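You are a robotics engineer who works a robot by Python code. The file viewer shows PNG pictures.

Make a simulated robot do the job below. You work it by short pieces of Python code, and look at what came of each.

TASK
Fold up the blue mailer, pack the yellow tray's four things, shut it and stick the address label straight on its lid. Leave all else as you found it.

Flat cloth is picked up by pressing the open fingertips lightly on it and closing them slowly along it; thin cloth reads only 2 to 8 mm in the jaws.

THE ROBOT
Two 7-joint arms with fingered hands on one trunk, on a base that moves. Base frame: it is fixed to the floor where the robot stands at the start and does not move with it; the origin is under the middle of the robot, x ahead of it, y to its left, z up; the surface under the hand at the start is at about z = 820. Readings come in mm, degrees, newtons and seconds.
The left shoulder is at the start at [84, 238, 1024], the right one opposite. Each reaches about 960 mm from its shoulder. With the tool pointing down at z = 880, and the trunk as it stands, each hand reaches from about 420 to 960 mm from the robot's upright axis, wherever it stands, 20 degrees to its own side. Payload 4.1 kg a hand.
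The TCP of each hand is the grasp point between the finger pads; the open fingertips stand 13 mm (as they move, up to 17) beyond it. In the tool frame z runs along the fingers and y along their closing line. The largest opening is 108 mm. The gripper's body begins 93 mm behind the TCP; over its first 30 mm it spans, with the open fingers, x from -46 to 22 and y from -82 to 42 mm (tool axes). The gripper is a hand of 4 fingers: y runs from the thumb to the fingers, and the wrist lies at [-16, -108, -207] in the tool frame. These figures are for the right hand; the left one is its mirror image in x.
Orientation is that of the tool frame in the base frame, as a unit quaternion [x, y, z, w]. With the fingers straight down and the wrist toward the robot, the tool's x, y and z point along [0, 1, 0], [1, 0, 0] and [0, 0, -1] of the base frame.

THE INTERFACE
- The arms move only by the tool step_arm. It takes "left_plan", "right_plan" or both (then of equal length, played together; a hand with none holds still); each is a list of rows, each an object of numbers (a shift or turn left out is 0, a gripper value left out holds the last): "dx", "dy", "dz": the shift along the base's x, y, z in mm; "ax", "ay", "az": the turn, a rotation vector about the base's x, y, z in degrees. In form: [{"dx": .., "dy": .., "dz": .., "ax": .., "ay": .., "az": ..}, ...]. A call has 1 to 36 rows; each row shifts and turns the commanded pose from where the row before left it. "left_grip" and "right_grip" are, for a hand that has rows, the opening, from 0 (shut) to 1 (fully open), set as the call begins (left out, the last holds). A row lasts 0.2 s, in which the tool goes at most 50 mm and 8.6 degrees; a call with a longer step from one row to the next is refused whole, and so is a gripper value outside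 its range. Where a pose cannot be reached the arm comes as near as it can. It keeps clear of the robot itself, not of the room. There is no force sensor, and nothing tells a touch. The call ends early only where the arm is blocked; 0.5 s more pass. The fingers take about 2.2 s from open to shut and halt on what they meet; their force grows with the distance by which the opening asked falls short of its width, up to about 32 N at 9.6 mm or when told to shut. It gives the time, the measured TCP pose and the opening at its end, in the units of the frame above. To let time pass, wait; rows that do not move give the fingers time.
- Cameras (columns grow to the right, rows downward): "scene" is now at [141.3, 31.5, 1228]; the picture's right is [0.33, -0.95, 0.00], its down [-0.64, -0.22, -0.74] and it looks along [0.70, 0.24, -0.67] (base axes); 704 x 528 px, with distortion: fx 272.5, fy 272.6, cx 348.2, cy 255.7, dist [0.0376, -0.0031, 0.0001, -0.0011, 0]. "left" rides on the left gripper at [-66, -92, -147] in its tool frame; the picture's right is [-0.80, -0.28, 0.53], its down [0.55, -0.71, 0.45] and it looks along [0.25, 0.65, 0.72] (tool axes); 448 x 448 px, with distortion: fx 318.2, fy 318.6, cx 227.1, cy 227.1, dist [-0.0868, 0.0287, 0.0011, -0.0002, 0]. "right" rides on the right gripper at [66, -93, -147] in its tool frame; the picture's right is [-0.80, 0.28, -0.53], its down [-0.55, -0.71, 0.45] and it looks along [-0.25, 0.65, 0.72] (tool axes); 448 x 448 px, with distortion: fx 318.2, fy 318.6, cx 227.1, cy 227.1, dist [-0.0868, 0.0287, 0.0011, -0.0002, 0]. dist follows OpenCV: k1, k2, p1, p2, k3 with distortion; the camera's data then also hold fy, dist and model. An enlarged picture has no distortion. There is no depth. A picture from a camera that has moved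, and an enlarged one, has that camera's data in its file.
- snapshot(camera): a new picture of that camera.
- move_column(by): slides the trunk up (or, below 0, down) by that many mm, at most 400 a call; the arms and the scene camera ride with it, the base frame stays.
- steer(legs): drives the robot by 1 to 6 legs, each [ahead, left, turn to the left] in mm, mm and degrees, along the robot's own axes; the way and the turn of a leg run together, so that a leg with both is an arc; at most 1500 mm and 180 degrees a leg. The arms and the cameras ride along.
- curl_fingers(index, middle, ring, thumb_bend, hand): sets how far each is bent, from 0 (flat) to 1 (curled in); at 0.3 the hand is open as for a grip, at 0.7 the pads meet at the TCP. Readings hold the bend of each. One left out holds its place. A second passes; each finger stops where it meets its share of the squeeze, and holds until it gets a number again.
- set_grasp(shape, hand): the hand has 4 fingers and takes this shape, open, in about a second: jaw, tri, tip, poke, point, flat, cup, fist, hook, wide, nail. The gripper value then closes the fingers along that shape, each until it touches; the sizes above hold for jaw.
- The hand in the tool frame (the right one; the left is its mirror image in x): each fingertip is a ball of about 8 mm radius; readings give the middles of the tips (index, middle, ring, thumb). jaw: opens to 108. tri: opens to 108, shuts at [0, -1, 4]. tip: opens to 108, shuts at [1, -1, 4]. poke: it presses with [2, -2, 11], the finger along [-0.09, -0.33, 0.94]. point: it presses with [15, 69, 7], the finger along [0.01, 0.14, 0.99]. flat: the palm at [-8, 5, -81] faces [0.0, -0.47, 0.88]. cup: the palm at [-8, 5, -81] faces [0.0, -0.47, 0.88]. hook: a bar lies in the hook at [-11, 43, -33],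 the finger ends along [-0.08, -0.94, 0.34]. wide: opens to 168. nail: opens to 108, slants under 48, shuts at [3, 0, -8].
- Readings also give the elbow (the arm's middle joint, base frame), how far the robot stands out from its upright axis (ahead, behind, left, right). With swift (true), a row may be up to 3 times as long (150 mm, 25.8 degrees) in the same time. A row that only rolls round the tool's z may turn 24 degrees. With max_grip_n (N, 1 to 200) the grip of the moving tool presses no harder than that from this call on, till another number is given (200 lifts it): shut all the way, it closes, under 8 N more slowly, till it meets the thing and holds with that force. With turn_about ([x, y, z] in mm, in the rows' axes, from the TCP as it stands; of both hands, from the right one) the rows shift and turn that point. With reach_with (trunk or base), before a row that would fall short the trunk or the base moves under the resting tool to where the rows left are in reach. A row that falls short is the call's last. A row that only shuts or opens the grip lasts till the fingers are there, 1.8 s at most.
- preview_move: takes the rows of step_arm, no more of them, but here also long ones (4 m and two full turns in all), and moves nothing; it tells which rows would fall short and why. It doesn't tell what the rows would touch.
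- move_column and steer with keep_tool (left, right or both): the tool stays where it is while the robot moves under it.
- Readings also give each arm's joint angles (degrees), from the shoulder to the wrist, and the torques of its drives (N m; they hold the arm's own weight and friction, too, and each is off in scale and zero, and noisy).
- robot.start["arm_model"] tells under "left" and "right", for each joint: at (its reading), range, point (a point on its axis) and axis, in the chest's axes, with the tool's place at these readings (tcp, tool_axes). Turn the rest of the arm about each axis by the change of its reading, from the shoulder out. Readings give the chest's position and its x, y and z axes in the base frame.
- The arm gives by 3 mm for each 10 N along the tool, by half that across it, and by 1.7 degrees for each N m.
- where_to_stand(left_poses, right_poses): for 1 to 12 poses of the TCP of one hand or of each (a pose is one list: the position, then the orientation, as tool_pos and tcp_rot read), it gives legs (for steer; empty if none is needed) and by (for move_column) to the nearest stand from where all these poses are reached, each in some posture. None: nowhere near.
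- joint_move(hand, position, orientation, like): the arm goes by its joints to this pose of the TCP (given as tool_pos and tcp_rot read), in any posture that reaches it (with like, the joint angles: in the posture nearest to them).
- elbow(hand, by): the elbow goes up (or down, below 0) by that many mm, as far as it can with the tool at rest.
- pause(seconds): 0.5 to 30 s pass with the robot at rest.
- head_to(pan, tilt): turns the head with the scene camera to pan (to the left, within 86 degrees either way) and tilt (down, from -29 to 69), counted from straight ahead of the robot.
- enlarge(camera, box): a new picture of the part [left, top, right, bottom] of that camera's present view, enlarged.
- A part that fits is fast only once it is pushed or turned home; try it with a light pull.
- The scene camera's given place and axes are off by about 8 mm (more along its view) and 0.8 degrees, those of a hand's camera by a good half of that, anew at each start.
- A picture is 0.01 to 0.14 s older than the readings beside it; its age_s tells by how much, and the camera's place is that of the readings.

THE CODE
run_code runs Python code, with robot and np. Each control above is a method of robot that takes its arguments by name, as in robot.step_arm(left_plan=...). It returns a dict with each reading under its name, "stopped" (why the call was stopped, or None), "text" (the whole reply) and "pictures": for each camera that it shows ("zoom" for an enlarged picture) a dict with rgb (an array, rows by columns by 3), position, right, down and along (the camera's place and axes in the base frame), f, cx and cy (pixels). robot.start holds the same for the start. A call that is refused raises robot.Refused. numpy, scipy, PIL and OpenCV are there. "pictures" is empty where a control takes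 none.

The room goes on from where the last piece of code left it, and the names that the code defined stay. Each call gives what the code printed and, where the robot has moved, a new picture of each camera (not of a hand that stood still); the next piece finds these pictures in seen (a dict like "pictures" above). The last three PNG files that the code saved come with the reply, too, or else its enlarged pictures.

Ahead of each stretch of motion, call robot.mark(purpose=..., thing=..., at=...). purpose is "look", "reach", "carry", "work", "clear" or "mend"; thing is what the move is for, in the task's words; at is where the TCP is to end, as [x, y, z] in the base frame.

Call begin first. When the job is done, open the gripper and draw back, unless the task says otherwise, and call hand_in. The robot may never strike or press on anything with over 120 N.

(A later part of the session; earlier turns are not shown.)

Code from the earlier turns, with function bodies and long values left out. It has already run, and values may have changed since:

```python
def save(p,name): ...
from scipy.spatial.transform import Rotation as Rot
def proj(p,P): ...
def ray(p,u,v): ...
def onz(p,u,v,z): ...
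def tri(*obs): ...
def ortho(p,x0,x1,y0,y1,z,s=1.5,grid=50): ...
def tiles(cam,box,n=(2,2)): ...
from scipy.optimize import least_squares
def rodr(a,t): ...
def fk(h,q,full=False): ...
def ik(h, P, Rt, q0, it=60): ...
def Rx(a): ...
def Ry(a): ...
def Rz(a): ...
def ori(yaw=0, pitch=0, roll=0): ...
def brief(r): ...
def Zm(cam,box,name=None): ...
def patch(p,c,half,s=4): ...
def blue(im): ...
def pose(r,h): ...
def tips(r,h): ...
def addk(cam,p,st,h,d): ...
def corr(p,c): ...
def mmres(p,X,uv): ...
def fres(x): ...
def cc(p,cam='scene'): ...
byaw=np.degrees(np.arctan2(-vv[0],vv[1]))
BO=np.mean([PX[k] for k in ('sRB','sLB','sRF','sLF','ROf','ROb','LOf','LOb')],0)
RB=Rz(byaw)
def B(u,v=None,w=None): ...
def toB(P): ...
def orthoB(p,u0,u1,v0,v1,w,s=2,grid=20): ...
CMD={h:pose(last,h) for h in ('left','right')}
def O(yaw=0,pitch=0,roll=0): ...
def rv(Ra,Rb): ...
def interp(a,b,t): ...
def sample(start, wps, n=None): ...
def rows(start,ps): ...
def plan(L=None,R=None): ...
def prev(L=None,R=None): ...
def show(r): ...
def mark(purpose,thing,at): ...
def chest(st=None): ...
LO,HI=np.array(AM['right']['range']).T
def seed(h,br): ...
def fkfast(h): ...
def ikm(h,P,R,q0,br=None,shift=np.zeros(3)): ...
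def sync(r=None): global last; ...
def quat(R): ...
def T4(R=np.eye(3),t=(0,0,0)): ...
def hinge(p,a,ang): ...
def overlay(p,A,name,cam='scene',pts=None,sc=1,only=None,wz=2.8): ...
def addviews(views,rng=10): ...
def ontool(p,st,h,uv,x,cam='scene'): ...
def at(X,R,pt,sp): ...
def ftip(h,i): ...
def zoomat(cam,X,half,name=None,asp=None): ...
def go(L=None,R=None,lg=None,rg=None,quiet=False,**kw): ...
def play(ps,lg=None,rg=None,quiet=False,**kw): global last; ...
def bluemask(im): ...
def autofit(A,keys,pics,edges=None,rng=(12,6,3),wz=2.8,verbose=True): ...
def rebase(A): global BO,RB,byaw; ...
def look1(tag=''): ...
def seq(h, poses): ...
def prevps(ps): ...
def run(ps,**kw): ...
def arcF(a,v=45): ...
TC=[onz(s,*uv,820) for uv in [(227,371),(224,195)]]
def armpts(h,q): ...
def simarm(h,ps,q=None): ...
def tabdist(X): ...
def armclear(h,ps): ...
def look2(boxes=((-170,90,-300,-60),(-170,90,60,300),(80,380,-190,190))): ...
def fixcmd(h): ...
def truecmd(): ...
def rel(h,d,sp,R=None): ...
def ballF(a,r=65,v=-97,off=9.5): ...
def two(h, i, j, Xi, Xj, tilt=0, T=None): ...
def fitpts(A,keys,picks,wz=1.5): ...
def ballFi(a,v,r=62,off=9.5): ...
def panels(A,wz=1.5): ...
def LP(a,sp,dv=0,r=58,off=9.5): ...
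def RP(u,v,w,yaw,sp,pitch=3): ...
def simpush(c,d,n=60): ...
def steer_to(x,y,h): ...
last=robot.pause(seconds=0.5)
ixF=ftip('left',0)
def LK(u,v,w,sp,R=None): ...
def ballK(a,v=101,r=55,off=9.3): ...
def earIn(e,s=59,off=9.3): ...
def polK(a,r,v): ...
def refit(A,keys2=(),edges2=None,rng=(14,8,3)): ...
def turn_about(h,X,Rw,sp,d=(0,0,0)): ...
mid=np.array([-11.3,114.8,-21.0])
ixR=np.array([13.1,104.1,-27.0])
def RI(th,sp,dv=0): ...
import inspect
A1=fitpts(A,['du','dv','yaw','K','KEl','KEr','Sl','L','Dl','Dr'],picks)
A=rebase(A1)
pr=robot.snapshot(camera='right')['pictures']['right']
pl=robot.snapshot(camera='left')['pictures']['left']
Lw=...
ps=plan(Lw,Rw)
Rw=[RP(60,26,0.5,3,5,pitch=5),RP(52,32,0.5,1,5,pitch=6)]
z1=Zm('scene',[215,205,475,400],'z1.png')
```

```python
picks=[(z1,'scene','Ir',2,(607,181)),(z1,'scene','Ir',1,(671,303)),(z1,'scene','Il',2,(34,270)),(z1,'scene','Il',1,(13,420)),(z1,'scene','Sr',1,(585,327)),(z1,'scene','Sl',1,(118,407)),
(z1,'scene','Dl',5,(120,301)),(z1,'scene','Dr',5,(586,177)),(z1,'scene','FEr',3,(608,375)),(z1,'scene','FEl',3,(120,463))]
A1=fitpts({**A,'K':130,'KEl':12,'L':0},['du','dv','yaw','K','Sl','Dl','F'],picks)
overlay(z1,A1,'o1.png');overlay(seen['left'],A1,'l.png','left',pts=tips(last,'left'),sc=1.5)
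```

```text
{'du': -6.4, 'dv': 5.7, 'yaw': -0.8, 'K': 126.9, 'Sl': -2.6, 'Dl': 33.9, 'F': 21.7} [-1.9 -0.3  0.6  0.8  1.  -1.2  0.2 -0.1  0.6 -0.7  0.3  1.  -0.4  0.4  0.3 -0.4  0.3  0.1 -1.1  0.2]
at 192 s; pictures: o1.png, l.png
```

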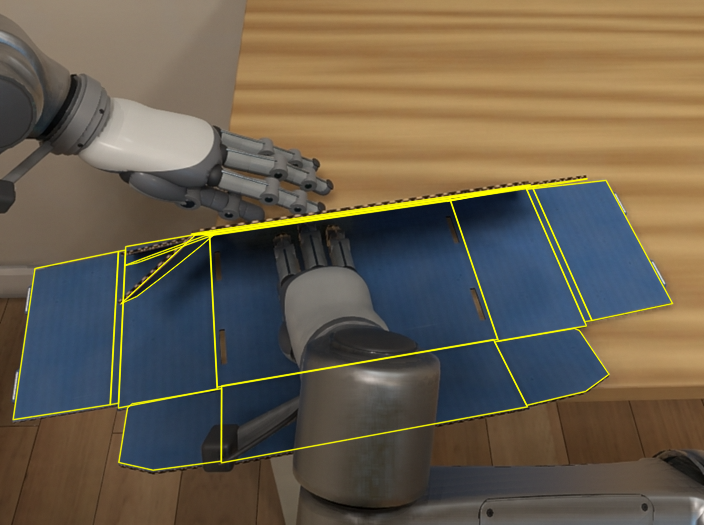

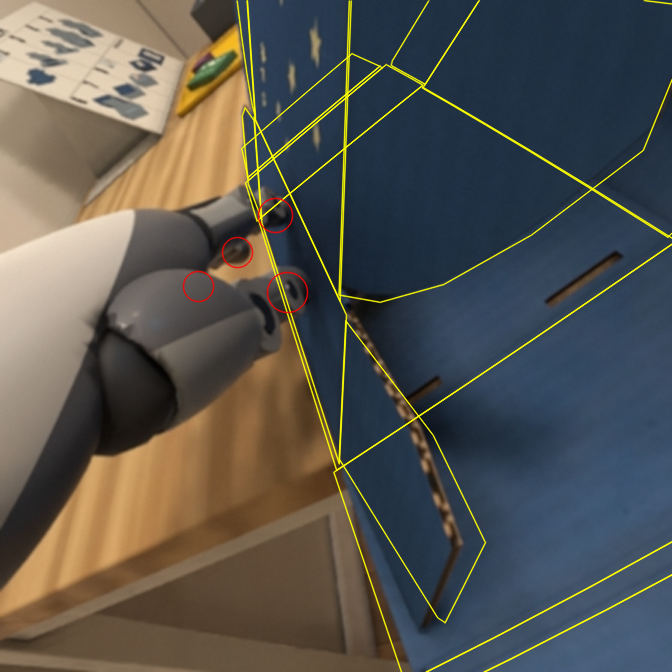

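```python
A=rebase({**A1,'KEl':6})
print(np.round(toB(CMD['right'][0]+CMD['right'][1]@mid),1),np.round(toB(CMD['left'][0]+CMD['left'][1]@ixF),1))
Ks=[132,137,141,146,150,154,157,160]; us=[55,50,44,34,22,10,1,-6]
Lp=[LK(*ballK(k+6.5,18,62),7,O(-94,4)) for k in Ks]
Rp=[RP(u,25,-0.5,1,5,pitch=6) for u in us]
ps={**seq('left',Lp),**seq('right',Rp)}
for h in ps: print(h,armclear(h,ps[h]))
mark('work','blue mailer back wall',Lp[-1][0])
r=run(ps)
z1=Zm('scene',[215,215,475,410],'z1.png')
```

```text
[58.  27.1  0.5] [44.5 18.9 51.3]
left (226, array([ 32.,  52., -43., 120.,  78., -61., -28.]))
right (148, array([ -6.,  -2., -60., 124., -34., -88.,  35.]))
t 194.6 stopped None
  left B [ 39.2 116.9  -8.5] err [ 0.2 -0.5  1. ] [-0.6  0.3  0.8] flat 0.1 q [25, 43, -31, 120, 74, -74, -29]
     tips [[22.7, 16.4, 25.7], [43.7, 3.4, 21.6], [68.6, 11.3, 25.2], [22.7, 67.6, 26.5]]
  right B [-116.4   37.   -28.6] err [1.7 2.6 4.8] [ 0.  -1.3 -0.2] flat 103.7 q [28, 19, -84, 130, -16, -105, 78]
     tips [[-18.3, 51.5, 10.3], [-3.8, 26.4, 7.8], [-15.3, 3.3, 8.8], [-65.3, 52.2, 12.2]]
  elbows [-163.  490.  118.] [-299. -292.   38.]
at 195 s; pictures: scene, right, left, z1.png
```

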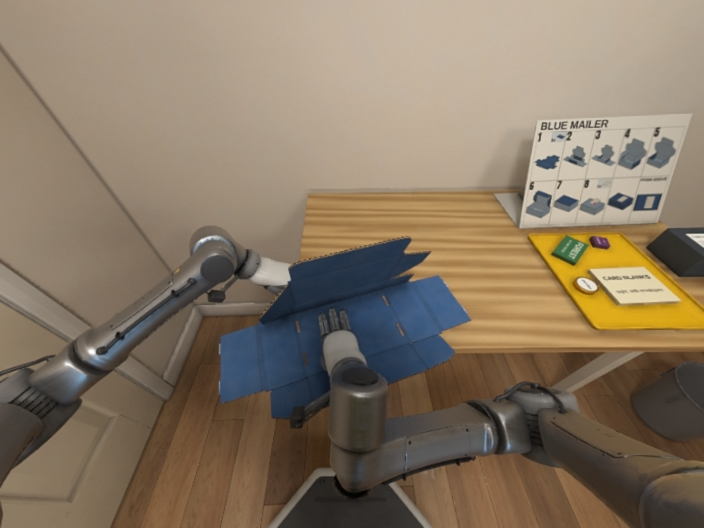

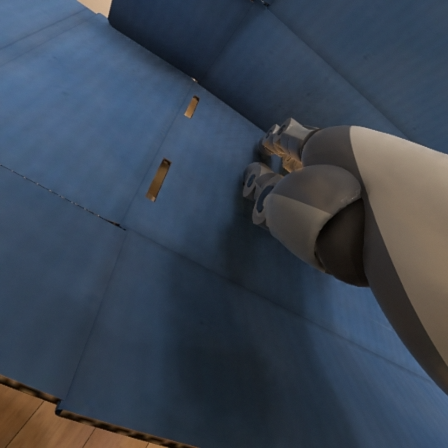

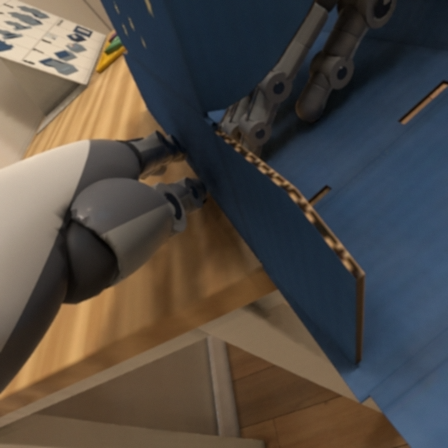

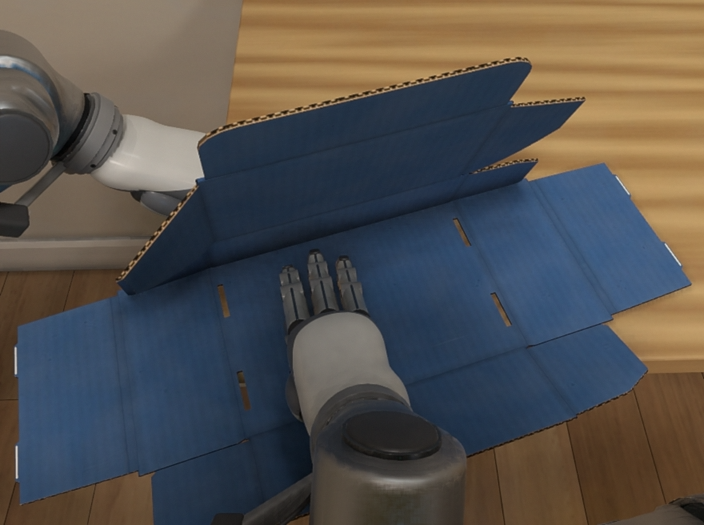

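```python
picks=[(z1,'scene','Ir',2,(604,163)),(z1,'scene','Ir',1,(691,285)),(z1,'scene','Il',2,(18,326)),(z1,'scene','Il',1,(20,503)),(z1,'scene','Sr',1,(612,319)),(z1,'scene','Sl',1,(140,475)),
(z1,'scene','Dl',5,(117,280)),(z1,'scene','Dr',5,(585,99)),(z1,'scene','FEr',3,(647,372)),(z1,'scene','KEr',3,(537,160)),(z1,'scene','U',0,(511,105)),(z1,'scene','U',7,(204,178))]
A1=fitpts({**A,'K':110,'KEl':12,'L':0,'du':-50,'yaw':8},['du','dv','yaw','K','L','Sl','Dl','F'],picks)
overlay(z1,A1,'o1.png');overlay(seen['left'],A1,'l.png','left',pts=tips(last,'left'),sc=1.5)
A=rebase(A1);print(byaw,BO,'TC',np.round(toB(TC),0))
for h in ('left','right'):
    print(h,np.round(toB(tips(last,h)),1),np.round((CMD[h][0]-pose(last,h)[0])@RB,1))
```

```text
{'du': -48.1, 'dv': -5.5, 'yaw': 7.9, 'K': 111.5, 'L': -1.0, 'Sl': -0.6, 'Dl': 32.3, 'F': 19.6} [-0.6  0.3 -0.  -0.4 -0.1 -0.  -0.2  0.8  0.1 -0.  -1.1 -0.2  1.9 -2.   0.8  1.1  0.3  0.   1.1 -0.4 -2.8  0.   0.6  1.3]
28.447023949298742 [282.   665.29 820.  ] TC [[ -12.  144.    0.]
 [ 562.  -31.    0.]
 [-334. -926.    0.]]
left [[ 73.1  12.   25.7]
 [ 92.1  -3.8  21.6]
 [117.8   0.6  25.2]
 [ 80.2  62.7  26.5]] [-0.2  0.5 -1. ]
right [[37.4 52.4 10.3]
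 [48.3 25.5  7.8]
 [33.7  4.3  8.8]
 [-9.1 59.6 12.2]] [-2.1 -2.3 -4.8]
at 195 s; pictures: o1.png, l.png
```

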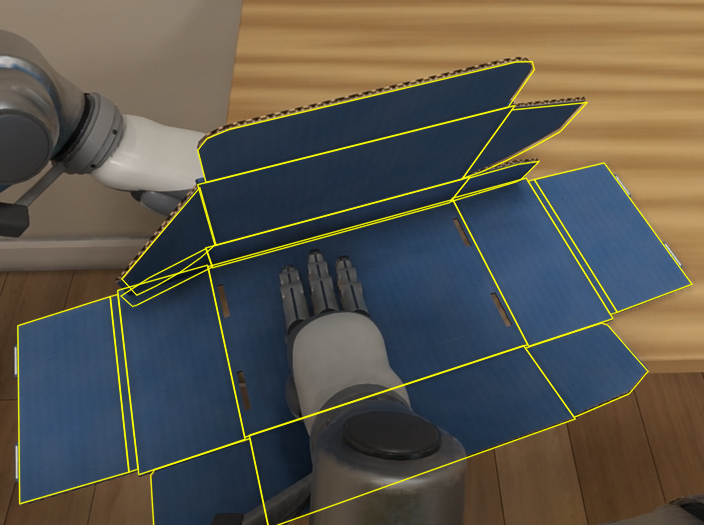

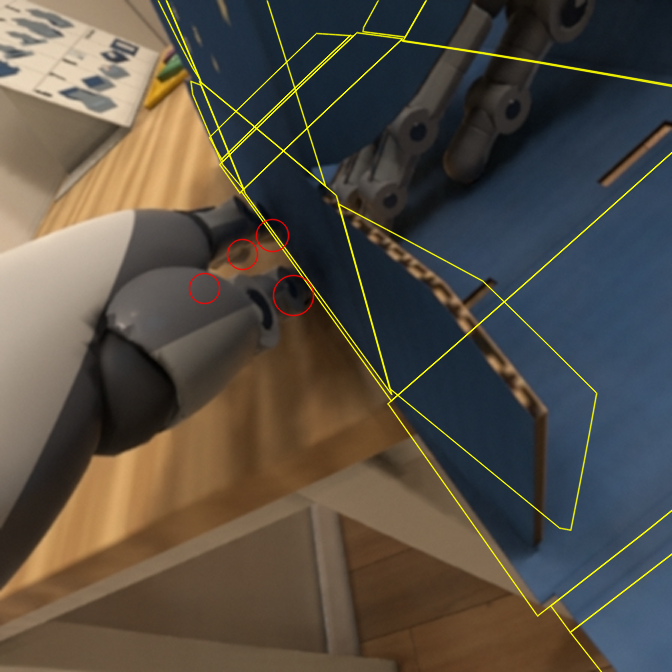

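```python
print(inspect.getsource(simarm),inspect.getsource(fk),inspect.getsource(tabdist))
def ikst(h,P,R,q0,st):
    cp=np.array([st[0],st[1],st[3]])+Rz(st[2])@np.array([3.5,-1,0]);cR=Rz(st[2]);Pc=cR.T@(P-cp);Rc=cR.T@R
    lo,hi=LO.copy(),HI.copy();hi[5]=1
    def f(q):
        p,Rq=fk(h,q);m=np.minimum(q-LO,HI-q)
        return np.r_[(p-Pc),300*Rot.from_matrix(Rq@Rc.T).as_rotvec(),0.02*np.maximum(0,35-m),0.003*(q-q0)]
    s=least_squares(f,np.clip(q0,lo+.5,hi-.5),bounds=(lo,hi),max_nfev=60)
    return s.x,np.linalg.norm(s.fun[:6])
rgR=np.array([-35.6,105.3,-26.1]);midL=np.array([11.3,114.8,-21])
PS={'right':[RP(-5,25,0,0,5,6),at(B(-165,0,10),O(80,4),rgR,1),at(B(-165,0,10),O(45,4),rgR,1),RP(-165,0,10,0,5,6),at(B(-18,0,28),O(80,4),rgR,1),at(B(0,-230,10),O(90,40),[0,0,0],1)],
'left':[LK(150,10,55,1,O(-95,5)),LK(18,0,25,1,O(-95,5)),at(B(35,-30,2),O(-90,4),midL,1),at(B(0,260,0),O(-90,45),[0,0,0],1),at(B(0,110,25),O(-90,0),[0,0,0],1)]}
for st in [(-164,580,9.9,1185),(-270,560,10,1185),(-255,490,20,1185),(-225,400,28,1185),(-280,370,28,1185)]:
    print(st)
    for h in PS:
        q=np.array(last[h+'_joint angles'])
        for P,R_,_ in PS[h]:
            q,e=ikst(h,P,R_,q,st);print('  ',h,q.round(),round(e,1),'marg',np.minimum(q-LO,HI-q).min().round())
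```

```text
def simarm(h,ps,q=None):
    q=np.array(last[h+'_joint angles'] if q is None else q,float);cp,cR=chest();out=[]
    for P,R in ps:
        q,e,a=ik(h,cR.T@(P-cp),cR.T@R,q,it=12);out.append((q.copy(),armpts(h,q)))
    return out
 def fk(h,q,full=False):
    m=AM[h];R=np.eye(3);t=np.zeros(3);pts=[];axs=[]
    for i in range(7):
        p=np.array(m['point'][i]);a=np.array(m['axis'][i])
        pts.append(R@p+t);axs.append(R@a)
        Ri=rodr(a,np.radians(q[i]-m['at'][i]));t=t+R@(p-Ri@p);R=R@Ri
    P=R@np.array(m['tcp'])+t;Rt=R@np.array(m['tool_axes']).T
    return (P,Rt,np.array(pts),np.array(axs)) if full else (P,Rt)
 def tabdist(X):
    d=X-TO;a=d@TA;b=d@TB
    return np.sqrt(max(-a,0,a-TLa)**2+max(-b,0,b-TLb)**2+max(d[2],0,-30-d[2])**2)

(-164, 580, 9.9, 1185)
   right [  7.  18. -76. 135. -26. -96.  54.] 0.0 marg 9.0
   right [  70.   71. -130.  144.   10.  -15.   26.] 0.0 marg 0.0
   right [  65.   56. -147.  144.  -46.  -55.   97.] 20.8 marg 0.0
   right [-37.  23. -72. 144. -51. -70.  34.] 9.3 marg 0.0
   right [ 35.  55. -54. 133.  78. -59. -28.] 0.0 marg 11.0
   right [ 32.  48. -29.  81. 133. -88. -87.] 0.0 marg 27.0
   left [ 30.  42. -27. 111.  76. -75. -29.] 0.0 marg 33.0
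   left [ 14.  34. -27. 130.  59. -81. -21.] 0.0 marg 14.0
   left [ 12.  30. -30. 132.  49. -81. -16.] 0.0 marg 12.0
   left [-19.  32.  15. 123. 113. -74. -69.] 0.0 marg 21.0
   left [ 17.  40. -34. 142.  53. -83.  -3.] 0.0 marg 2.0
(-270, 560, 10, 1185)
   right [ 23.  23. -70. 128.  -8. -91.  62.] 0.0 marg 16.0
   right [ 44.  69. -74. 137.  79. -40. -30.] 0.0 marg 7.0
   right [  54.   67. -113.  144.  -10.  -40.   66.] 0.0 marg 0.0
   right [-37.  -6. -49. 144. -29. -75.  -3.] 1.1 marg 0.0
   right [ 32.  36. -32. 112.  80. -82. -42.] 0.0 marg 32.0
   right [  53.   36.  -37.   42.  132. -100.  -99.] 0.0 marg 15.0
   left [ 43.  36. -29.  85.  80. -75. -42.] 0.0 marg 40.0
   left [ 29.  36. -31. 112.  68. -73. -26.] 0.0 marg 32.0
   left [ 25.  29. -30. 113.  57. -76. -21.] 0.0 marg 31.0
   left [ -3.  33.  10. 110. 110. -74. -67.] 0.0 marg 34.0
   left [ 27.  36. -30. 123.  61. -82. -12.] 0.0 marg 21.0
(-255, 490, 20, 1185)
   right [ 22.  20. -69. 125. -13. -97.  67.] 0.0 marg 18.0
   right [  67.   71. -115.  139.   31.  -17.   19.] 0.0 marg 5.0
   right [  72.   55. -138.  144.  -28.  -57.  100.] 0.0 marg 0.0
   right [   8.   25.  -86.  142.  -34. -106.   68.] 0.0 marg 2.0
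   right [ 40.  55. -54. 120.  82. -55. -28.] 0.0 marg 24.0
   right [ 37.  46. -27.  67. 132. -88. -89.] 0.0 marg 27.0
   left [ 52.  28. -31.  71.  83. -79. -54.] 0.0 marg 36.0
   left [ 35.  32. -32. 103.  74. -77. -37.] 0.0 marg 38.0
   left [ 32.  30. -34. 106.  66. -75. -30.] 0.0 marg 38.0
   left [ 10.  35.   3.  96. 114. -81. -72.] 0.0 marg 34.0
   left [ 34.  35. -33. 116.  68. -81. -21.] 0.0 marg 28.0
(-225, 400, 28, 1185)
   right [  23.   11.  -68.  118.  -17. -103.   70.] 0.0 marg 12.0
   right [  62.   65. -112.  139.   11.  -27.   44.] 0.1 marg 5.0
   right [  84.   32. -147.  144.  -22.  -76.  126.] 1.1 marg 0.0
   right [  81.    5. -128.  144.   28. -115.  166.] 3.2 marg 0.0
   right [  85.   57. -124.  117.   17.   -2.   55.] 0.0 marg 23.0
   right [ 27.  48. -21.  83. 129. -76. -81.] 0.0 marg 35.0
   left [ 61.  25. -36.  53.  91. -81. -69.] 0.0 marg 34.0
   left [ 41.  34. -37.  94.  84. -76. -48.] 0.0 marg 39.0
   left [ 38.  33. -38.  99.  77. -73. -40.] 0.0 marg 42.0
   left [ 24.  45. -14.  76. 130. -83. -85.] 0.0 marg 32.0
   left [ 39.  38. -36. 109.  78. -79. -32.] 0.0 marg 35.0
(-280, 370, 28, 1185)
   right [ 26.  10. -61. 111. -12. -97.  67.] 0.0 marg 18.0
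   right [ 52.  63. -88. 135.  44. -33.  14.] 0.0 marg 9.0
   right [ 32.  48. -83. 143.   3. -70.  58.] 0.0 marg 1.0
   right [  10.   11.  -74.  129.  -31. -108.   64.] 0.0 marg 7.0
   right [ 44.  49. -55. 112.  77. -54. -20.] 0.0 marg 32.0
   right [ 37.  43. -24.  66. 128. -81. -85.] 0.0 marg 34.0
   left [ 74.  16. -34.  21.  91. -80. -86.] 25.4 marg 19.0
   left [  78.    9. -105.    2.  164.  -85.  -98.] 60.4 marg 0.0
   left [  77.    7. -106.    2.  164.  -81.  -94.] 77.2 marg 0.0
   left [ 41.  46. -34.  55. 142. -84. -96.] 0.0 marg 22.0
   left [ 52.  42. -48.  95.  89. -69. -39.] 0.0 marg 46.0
at 195 s; pictures: none, as the robot has not moved
```

```python
mark('mend','blue mailer (stand back to pin its floor)',CMD['right'][0])
legs=steer_to(-285,535,14);print(legs)
r=robot.steer(legs=legs,keep_tool='both');print(r['stopped'],r['robot x, y, heading'],[l for l in r['text'].split('\n') if l.split(':')[0] not in r])
sync(r);truecmd();show(last)
z1=zoomat('scene',B(40,0,60),115,'z1.png')
```

```text
[[-127.70191810363444, -18.876964341989932, 4.1]]
None [-284.5, 530.4, 14.2] []
left cmd offset [-0.1  0.1  1. ]
right cmd offset [-0.4 -0.9 -0.5]
t 198.4 stopped None
  left B [103.5 108.7  -9. ] err [ 0.1 -0.1 -1. ] [0. 0. 0.] flat 103.7 q [43, 34, -34, 89, 81, -76, -45]
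     tips [[71.1, 11.3, 25.1], [91.8, -4.4, 20.2], [117.5, -0.2, 23.9], [79.6, 60.6, 24.9]]
  right B [-61.6  49.2 -28.3] err [0.4 0.9 0.5] [0. 0. 0.] flat 103.7 q [34, 21, -71, 118, -4, -94, 76]
     tips [[39.8, 49.6, 11.2], [48.9, 25.1, 8.9], [34.4, 2.1, 10.5], [-8.7, 57.5, 12.2]]
at 198 s; pictures: scene, left, z1.png
```

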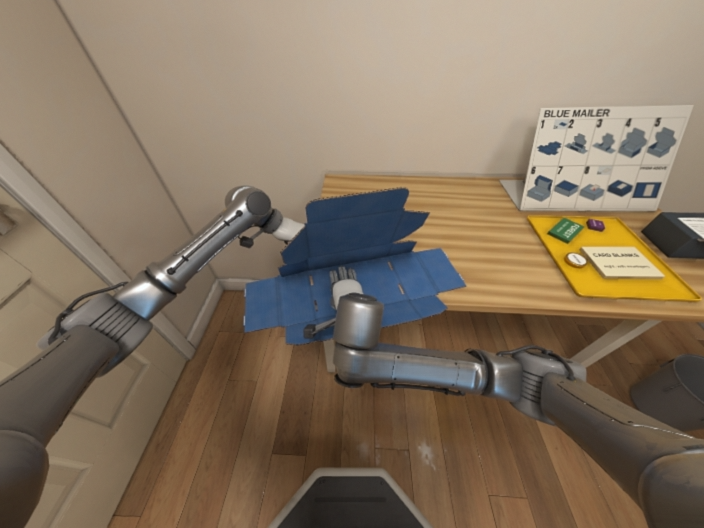

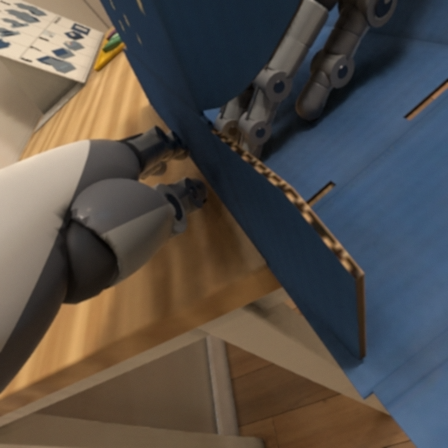

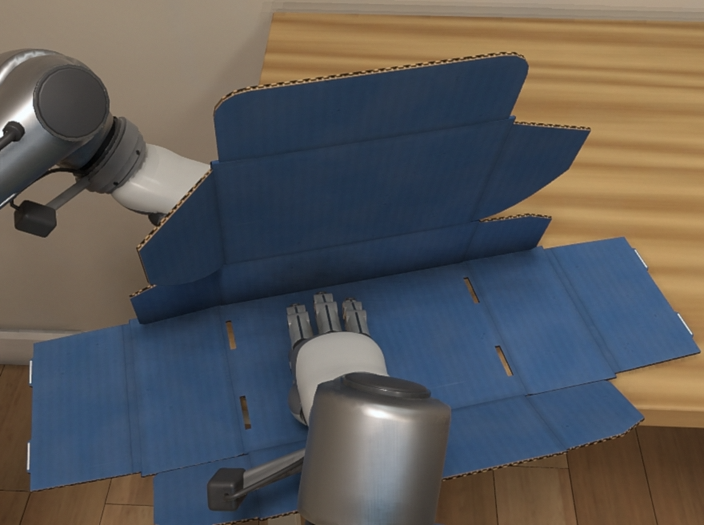

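```python
picks=[(z1,'scene','Ir',2,(626,237)),(z1,'scene','Ir',1,(699,351)),(z1,'scene','Il',2,(33,343)),(z1,'scene','Il',1,(30,490)),(z1,'scene','Sr',1,(616,377)),(z1,'scene','Sl',1,(141,475)),
(z1,'scene','Dl',5,(137,247)),(z1,'scene','Dr',5,(590,128)),(z1,'scene','FEr',3,(644,420)),(z1,'scene','KEr',3,(551,217)),(z1,'scene','U',0,(512,121)),(z1,'scene','U',7,(218,161)),(z1,'scene','KEl',3,(130,296))]
A1=fitpts(A,['du','dv','yaw','K','L','Sl','Dl','F','KEl'],picks)
print(last['left_fingertips'],last['left_bend'],last['left_joint torques'])
pl=Zm('left',[110,90,290,270]);overlay(pl,A1,'l.png','left',pts=tips(last,'left'),sc=1.5)
```

```text
{'du': -4.1, 'dv': -0.1, 'yaw': -0.9, 'K': 107.4, 'L': 0.4, 'Sl': -0.2, 'Dl': 32.2, 'F': 20.3, 'KEl': 4.1} [-2.3  0.2  1.5  1.   0.9 -0.4  0.2 -0.1 -0.3 -0.   0.6 -0.  -0.5  0.5  1.   1.4 -0.  -0.   0.5 -0.8 -2.2 -1.8  0.9  0.5 -0.4  0.1]
[[-12.8, 104.1, -26.6], [10.6, 115.1, -21.0], [35.0, 106.2, -25.4], [-14.1, 54.2, -30.0]] [0.0, 0.0, 0.0, 0.3] [20.62, 6.03, 6.13, 6.4, 0.52, -0.04, -0.25]
at 198 s; pictures: l.png
```

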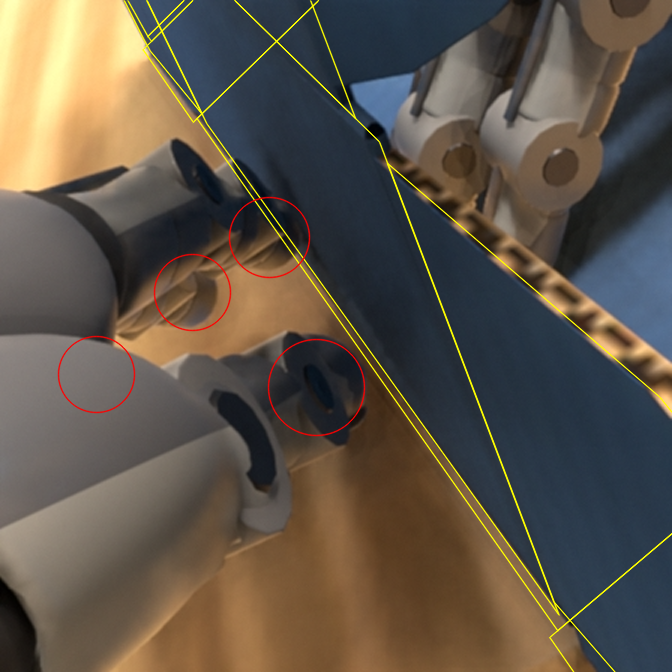

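```python
A=rebase(A1)
print(np.round(toB(CMD['right'][0]+CMD['right'][1]@mid),1),np.round(toB(CMD['left'][0]+CMD['left'][1]@ixF),1))
Lw=[rel('left',(3,0,0),4),rel('left',(25,15,15),14),rel('left',(60,40,35),22)]
Rw=[rel('right',(0,0,-5),5),rel('right',(0,0,-5.1),0.03)]
mark('clear','blue mailer back wall',Lw[-1][0])
r=go(Lw,Rw)
z1=zoomat('scene',B(40,0,60),115,'z1.png')
```

```text
[51.  24.7  6. ] [74.4 14.2 26.8]
t 200.1 stopped None
  left B [165.8 150.8  27. ] err [-0.   0.3  0. ] [-0.1  0.1 -0. ] flat 0.0 q [50, 35, -31, 77, 87, -81, -54]
     tips [[135.2, 52.7, 60.6], [155.9, 37.5, 56.4], [181.6, 42.2, 60.0], [142.3, 103.6, 60.8]]
  right B [-58.4  48.8 -29.8] err [0.2 1.2 4.1] [-0.2 -1.1  0. ] flat 103.7 q [34, 22, -72, 118, -6, -93, 76]
     tips [[42.2, 50.8, 11.7], [51.9, 25.7, 8.3], [37.5, 3.3, 11.1], [-5.5, 58.2, 13.1]]
  elbows [-89. 445. 194.] [-338. -245.   69.]
at 200 s; pictures: scene, left, z1.png
```

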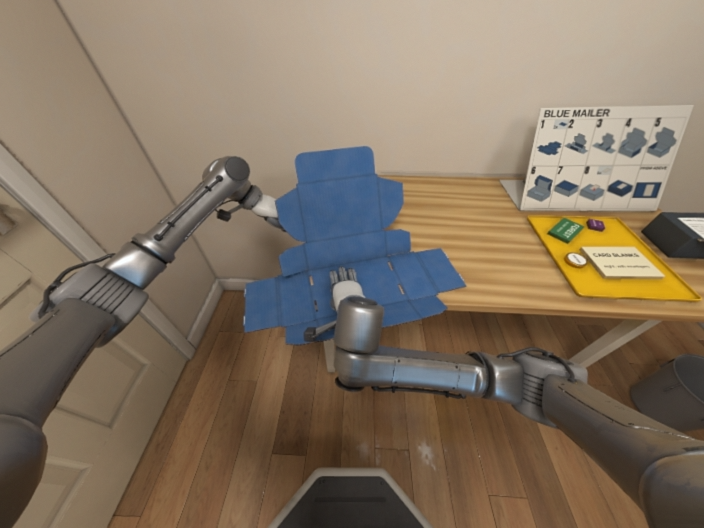

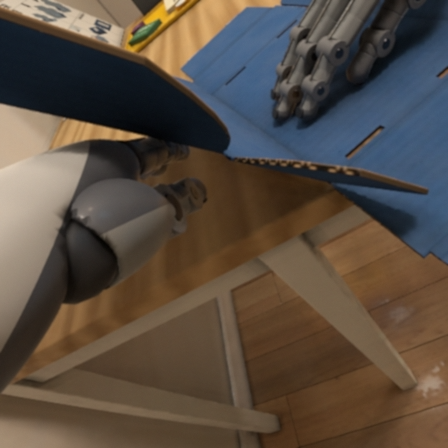

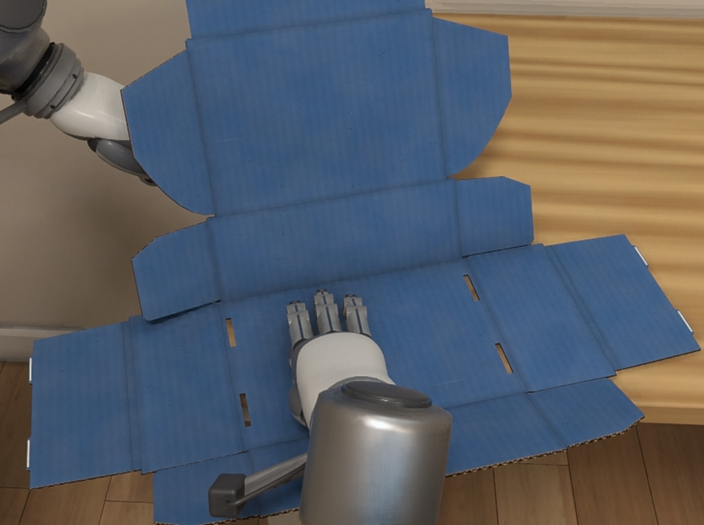

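```python
picks=[(z1,'scene','Ir',2,(626,235)),(z1,'scene','Ir',1,(700,350)),(z1,'scene','Il',2,(33,340)),(z1,'scene','Il',1,(30,488)),(z1,'scene','Sr',1,(616,375)),(z1,'scene','Sl',1,(141,473)),
(z1,'scene','Dl',5,(121,92)),(z1,'scene','Dr',5,(508,37)),(z1,'scene','FEr',3,(644,417)),(z1,'scene','KEr',3,(530,186)),(z1,'scene','U',0,(427,9)),(z1,'scene','U',7,(190,39)),(z1,'scene','KEl',3,(132,259))]
A1=fitpts({**A,'K':70},['du','dv','yaw','K','L','Sl','Dl','F','KEl'],picks)
A=rebase(A1)
for h in ('left','right'):
    print(h,np.round(toB(tips(last,h)),1),np.round((CMD[h][0]-pose(last,h)[0])@RB,1))
print(byaw,BO,'TC',np.round(toB(TC),0))
```

```text
{'du': -1.6, 'dv': 0.4, 'yaw': 0.1, 'K': 58.3, 'L': 2.1, 'Sl': 0.4, 'Dl': 33.7, 'F': 21.8, 'KEl': 24.1} [-2.1  0.3  0.9  0.4 -0.2  0.2 -0.9  0.1  0.   0.4  0.1  0.5 -0.  -0.7  0.8 -1.2  0.5  0.  -0.8 -0.8 -0.2  0.1  1.8 -0.2 -0.   0.1]
left [[136.9  52.1  60.6]
 [157.5  37.   56.4]
 [183.2  41.6  60. ]
 [144.  103.   60.8]] [ 0.  -0.3 -0. ]
right [[43.8 50.4 11.7]
 [53.6 25.3  8.3]
 [39.1  2.8 11.1]
 [-3.8 57.8 13.1]] [-0.2 -1.2 -4.1]
27.632397542853912 [276.85 662.83 820.  ] TC [[  -9.  144.    0.]
 [ 568.  -23.    0.]
 [-315. -931.    0.]]
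at 200 s; pictures: none, as the robot has not moved
```

```python
Rw=[RP(52,25,13,-3,8,6),RP(-10,25,15,0,28,6),RP(-10,25,-2,0,9,6)]
Lw=[LK(*ballK(56,30,69),12,O(-97,5))]
mark('reach','blue mailer floor',Rw[-1][0])
r=go(Lw,Rw,quiet=True)
Ks=[68,80,92,103,113,122,130,137,143,149,154];rs=np.interp(Ks,[60,100,160],[70,69,57]);vs=np.interp(Ks,[60,100,160],[28,6,0])
Lp=[LK(*ballK(k,v,r_),7,O(-95,4)) for k,r_,v in zip(Ks,rs,vs)]
print(armclear('left',seq('left',Lp)['left']))
mark('work','blue mailer back wall',Lp[-1][0])
r=run(seq('left',Lp))
z1=zoomat('scene',B(0,0,40),115,'z1.png')
```

```text
(222, array([ 44.,  45., -49., 105.,  81., -60., -27.]))
t 204.7 stopped None
  left B [ 52.4 100.4   5.3] err [1.8 0.8 4.4] [-0.8  0.5  0.7] flat 0.0 q [37, 36, -34, 105, 74, -73, -30]
     tips [[30.7, 0.8, 42.2], [54.7, -13.0, 35.8], [79.8, -5.6, 39.3], [34.0, 48.8, 41.2]]
  right B [-119.5   38.   -26.5] err [2.4 1.7 8.4] [ 0.3 -2.  -0.2] flat 103.7 q [29, 27, -75, 129, -9, -93, 73]
     tips [[-19.6, 50.0, 14.9], [-10.0, 26.0, 8.1], [-19.6, 2.2, 13.4], [-70.4, 51.6, 12.1]]
  elbows [-141.  478.  132.] [-375. -275.   62.]
at 205 s; pictures: scene, right, left, z1.png
```

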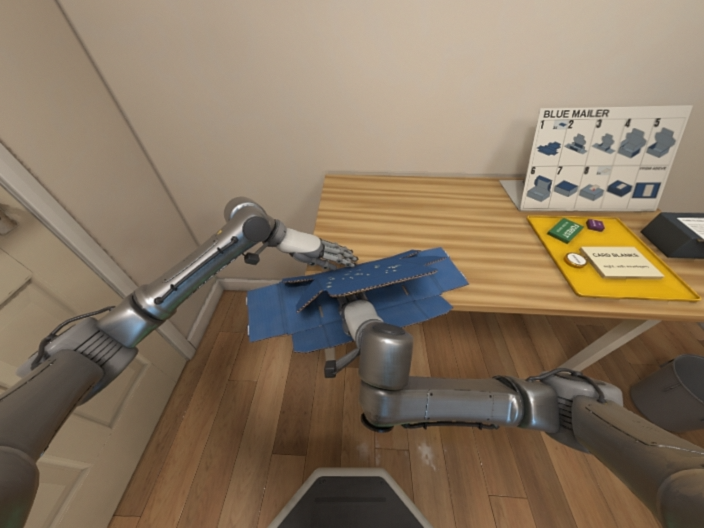

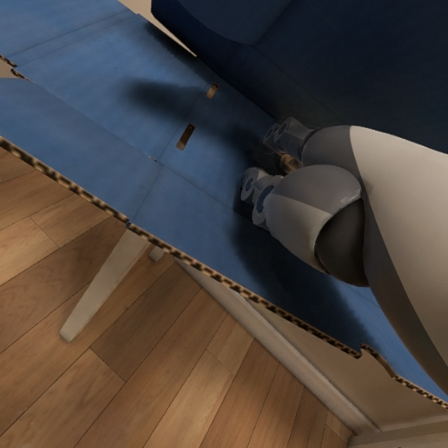

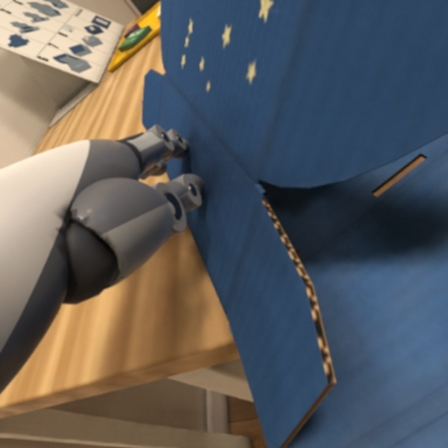

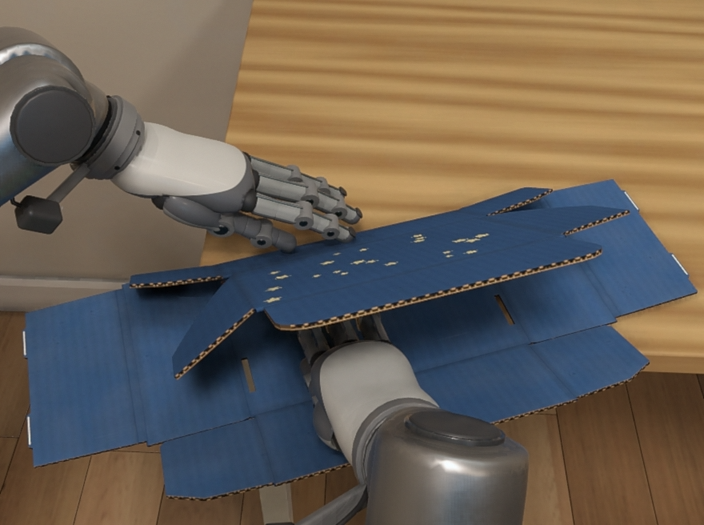

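```python
picks=[(z1,'scene','Ir',2,(612,179)),(z1,'scene','Ir',1,(696,291)),(z1,'scene','Il',2,(26,313)),(z1,'scene','Il',1,(33,465)),(z1,'scene','Sr',1,(616,321)),(z1,'scene','Sl',1,(149,444)),
(z1,'scene','Dl',5,(176,377)),(z1,'scene','Dr',5,(629,211)),(z1,'scene','FEr',3,(649,364)),(z1,'scene','KEr',3,(552,190)),(z1,'scene','Dl',6,(253,311)),(z1,'scene','Dr',6,(565,234)),(z1,'scene','KEl',3,(131,285)),(z1,'scene','KEr',5,(492,214)),(z1,'scene','KEl',5,(221,278))]
A1=fitpts({**A,'K':145,'KEl':5},['du','dv','yaw','K','L','Sl','Dl','F','KEl'],picks)
overlay(z1,A1,'o1.png');overlay(seen['left'],A1,'l.png','left',pts=tips(last,'left'),sc=1.5)
```

```text
{'du': -10.8, 'dv': -7.7, 'yaw': 3.5, 'K': 136.7, 'L': 2.9, 'Sl': 1.0, 'Dl': 32.2, 'F': 18.3, 'KEl': -5.5} [-0.5  0.3  1.1 -0.3 -1.1 -0.5  0.8  0.5  0.6 -1.   0.1  0.5  0.3 -0.3  0.9  0.2  0.9  0.1  1.4  3.6  2.6 -1.2 -2.3  0.9 -0.9  0.1 -5.9  0.1  1.7
 -2.4]
at 205 s; pictures: o1.png, l.png
```

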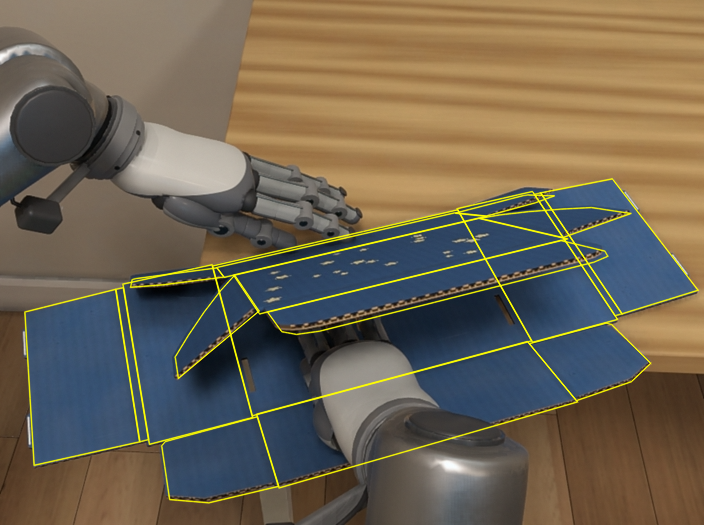

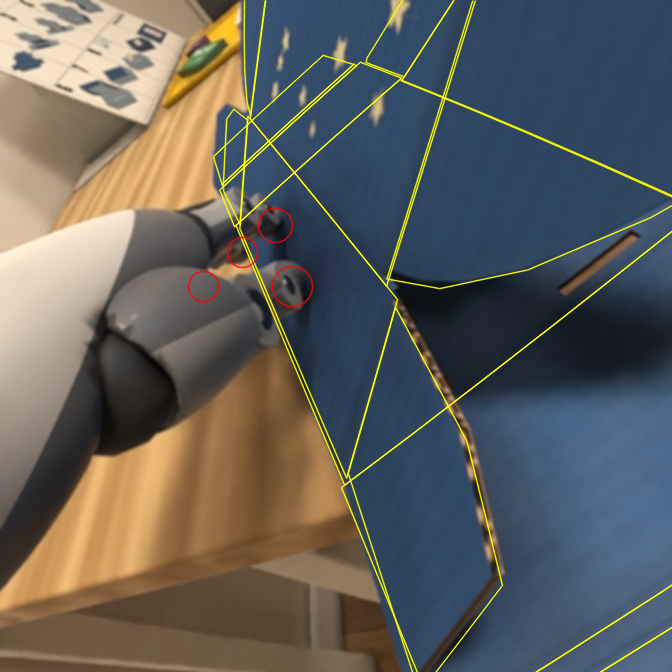

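```python
A=rebase(A1)
print(np.round(toB(CMD['left'][0]+CMD['left'][1]@ixF),1),np.round(toB(tips(last,'left')),1),np.round(toB(tips(last,'right')),1))
Ks=[151,155,159,163,167];rs=[50,52,54,56,57]
Lp=[LK(*ballK(k,6,r_),7,O(-97,4)) for k,r_ in zip(Ks,rs)]
print([np.round(ballK(k,6,r_),1) for k,r_ in zip(Ks,rs)])
mark('work','blue mailer back wall',Lp[-1][0])
r=run(seq('left',Lp))
z1=zoomat('scene',B(-10,0,30),115,'z1.png')
```

```text
[39.5  5.8 35.4] [[42.   5.9 42.2]
 [65.1 -9.4 35.8]
 [90.5 -3.5 39.3]
 [48.2 53.6 41.2]] [[ -5.2  58.1  14.9]
 [  2.8  33.5   8.1]
 [ -8.1  10.4  13.4]
 [-55.8  62.8  12.1]]
[array([37.3,  6. , 33.9]), array([33.3,  6. , 31.9]), array([29.4,  6. , 29.5]), array([25.7,  6. , 26.8]), array([23.1,  6. , 23.4])]
t 206.2 stopped None
  left B [ 54.7 103.8  -2.3] err [ 5.9 -0.3  8.8] [-2.4  1.4  1.8] flat 0.0 q [34, 36, -34, 108, 72, -71, -26]
     tips [[34.9, 4.5, 36.7], [55.8, -8.7, 31.5], [81.0, -1.6, 34.3], [35.2, 52.2, 41.0]]
  right B [-107.9   55.3  -25.6] err [0.4 4.6 9.3] [ 0.2 -2.4  0.2] flat 103.7 q [29, 27, -75, 129, -10, -93, 73]
     tips [[-7.7, 61.7, 16.4], [1.3, 38.0, 12.2], [-10.3, 14.0, 14.9], [-60.2, 66.8, 9.7]]
  elbows [-120.  502.  121.] [-381. -245.   62.]
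at 206 s; pictures: scene, left, z1.png
```

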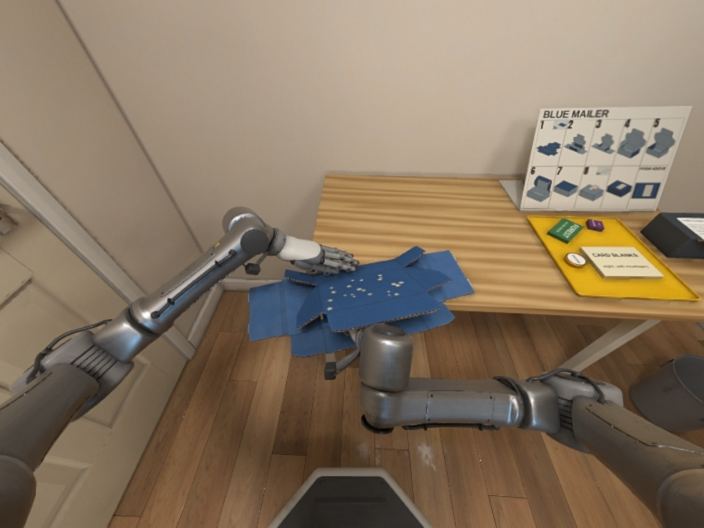

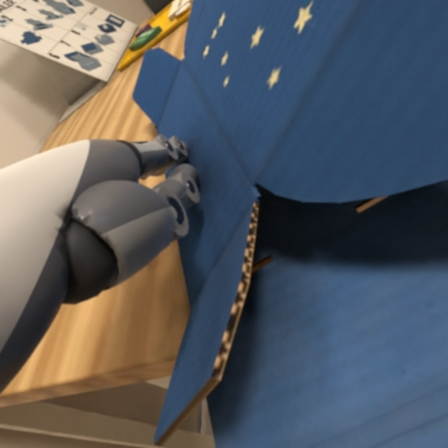

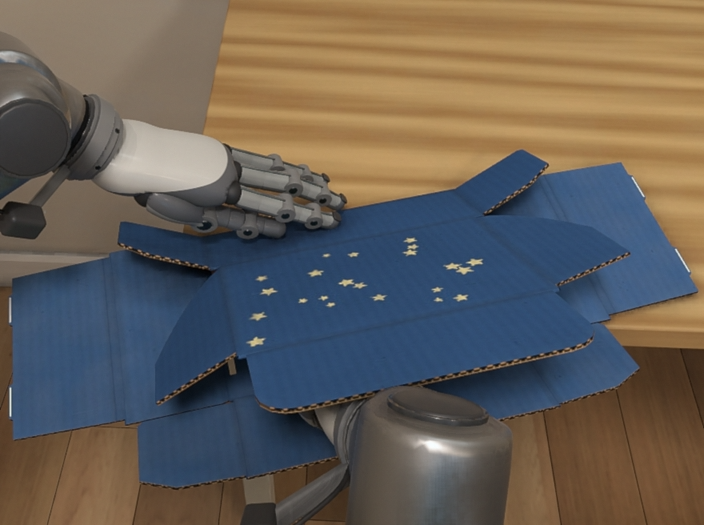

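```python
picks=[(z1,'scene','Ir',2,(621,163)),(z1,'scene','Ir',1,(698,291)),(z1,'scene','Il',2,(12,278)),(z1,'scene','Il',1,(13,438)),(z1,'scene','Sr',1,(609,318)),(z1,'scene','Sl',1,(126,423)),
(z1,'scene','Dl',5,(158,402)),(z1,'scene','Dr',5,(630,254)),(z1,'scene','FEr',3,(638,369)),(z1,'scene','KEr',3,(548,165)),(z1,'scene','Dl',6,(233,356)),(z1,'scene','Dr',6,(558,285)),(z1,'scene','KEl',3,(119,245)),(z1,'scene','KEr',5,(485,214)),(z1,'scene','KEl',5,(211,269)),(z1,'scene','KEr',2,(521,149)),(z1,'scene','KEl',2,(120,223))]
A1=fitpts({**A,'K':150,'KEl':-25,'KEr':-25},['du','dv','yaw','K','L','Sl','Dl','F','KEl','KEr','Sr','tilt'],picks)
overlay(z1,A1,'o1.png');overlay(seen['left'],A1,'l.png','left',pts=tips(last,'left'),sc=1.5)
pr=robot.snapshot(camera='right')['pictures']['right'];overlay(pr,A1,'r.png','right',pts=tips(last,'right'),sc=1.5)
print(last['left_joint torques'],last['right_joint torques'],last['left_fingertips'],last['right_fingertips'])
```

```text
{'du': -10.7, 'dv': 0.3, 'yaw': -3.9, 'K': 147.0, 'L': -1.0, 'Sl': -3.1, 'Dl': 33.5, 'F': 20.9, 'KEl': -20.4, 'KEr': -24.3, 'Sr': 1.6, 'tilt': 4.1} [-1.3 -0.1  0.1 -0.3 -0.   0.5 -0.7  0.6  0.7  0.1 -1.2 -0.9  0.3 -0.4  1.6  1.8  1.   0.2  0.2 -0.3  5.  -3.9  0.1  1.6 -2.  -0.2 -1.8  2.7 -0.6
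 -2.   0.   0.1 -1.7 -0.6]
[7.52, 1.5, -5.32, 5.52, 2.42, -2.88, -0.75] [10.61, 5.29, 2.56, -0.76, 1.51, -1.32, -0.28] [[-11.5, 104.5, -27.0], [10.6, 115.1, -21.0], [35.0, 106.2, -25.4], [-15.6, 57.8, -36.6]] [[12.5, 104.7, -27.0], [-10.7, 114.3, -21.5], [-35.3, 104.7, -25.8], [14.4, 51.5, -28.0]]
at 206 s; pictures: o1.png, l.png, r.png
```

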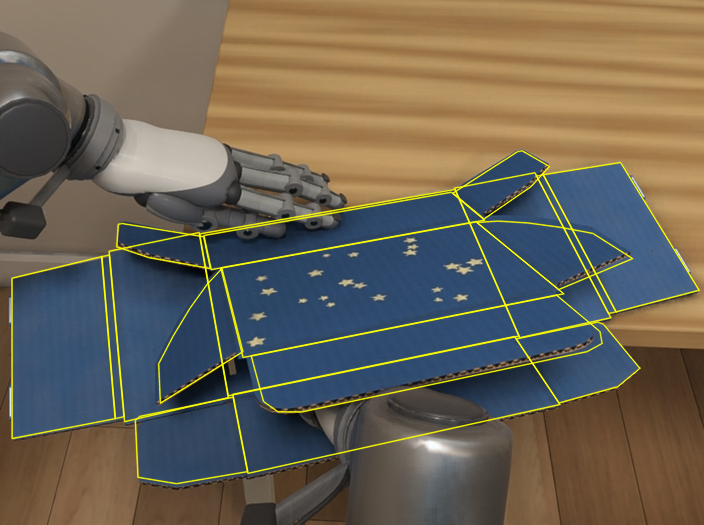

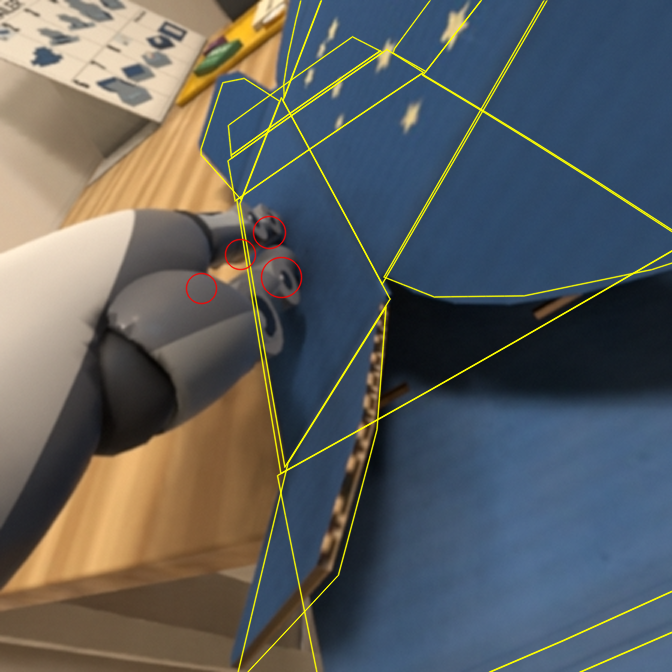

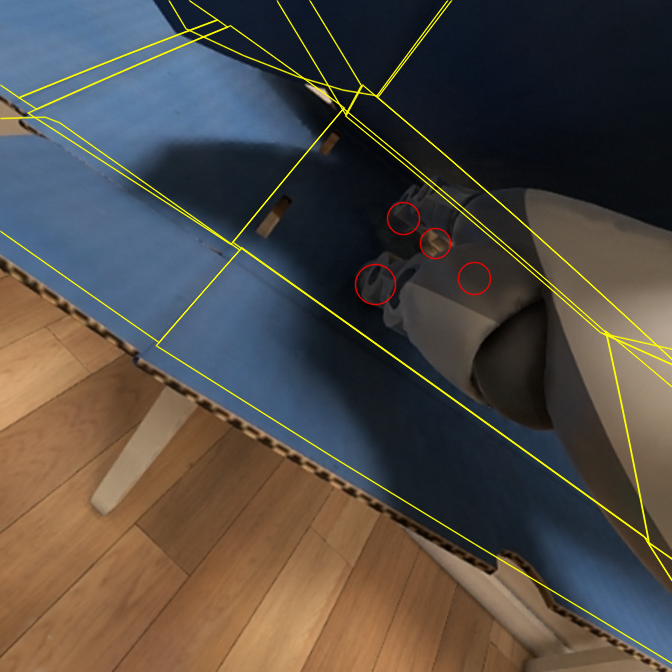

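```python
A=rebase({**A1,'tilt':0})
print(byaw,'TC',np.round(toB(TC),0),np.round(toB(CMD['left'][0]+CMD['left'][1]@ixF),1))
Ks=[155,146,135,122,108,93,78];rs=[48,51,55,58,60,62,64];vs=[10,10,12,18,28,45,70]
Lp=[LK(*ballK(k,v,r_),7,O(-95,4)) for k,r_,v in zip(Ks,rs,vs)]+[LK(125,105,62,7,O(-94,4)),LK(135,145,64,7,O(-93,4)),LK(132,185,66,7,O(-92,4)),LK(115,220,68,7,O(-90,4))]
print(armclear('left',seq('left',Lp)['left']))
mark('clear','blue mailer back wall',Lp[-1][0])
r=run(seq('left',Lp))
z1=zoomat('scene',B(40,0,50),120,'z1.png')
```

```text
27.26870537559889 TC [[  12.  152.    0.]
 [ 589.  -11.    0.]
 [-287. -924.    0.]] [33.3  8.  23.4]
(216, array([ 36.,  62., -33.,  98., 101., -67., -49.]))
t 209.1 stopped None
  left B [128.3 320.9  33. ] err [-0.3  0.4 -0.5] [-0.2  0.1  0. ] flat 103.9 q [30, 54, -20, 99, 92, -78, -47]
     tips [[115.5, 220.2, 68.0], [139.0, 207.7, 62.4], [163.4, 216.9, 66.1], [115.3, 270.4, 65.9]]
  right B [-99.8  45.9 -27.1] err [1.  2.2 7.8] [ 0.2 -1.9  0.5] flat 103.7 q [29, 27, -75, 129, -9, -93, 73]
     tips [[0.0, 59.8, 14.1], [10.7, 36.1, 10.4], [0.9, 12.0, 12.7], [-51.2, 61.0, 12.2]]
  elbows [-163.  599.  188.] [-354. -271.   62.]
at 209 s; pictures: scene, left, z1.png
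```

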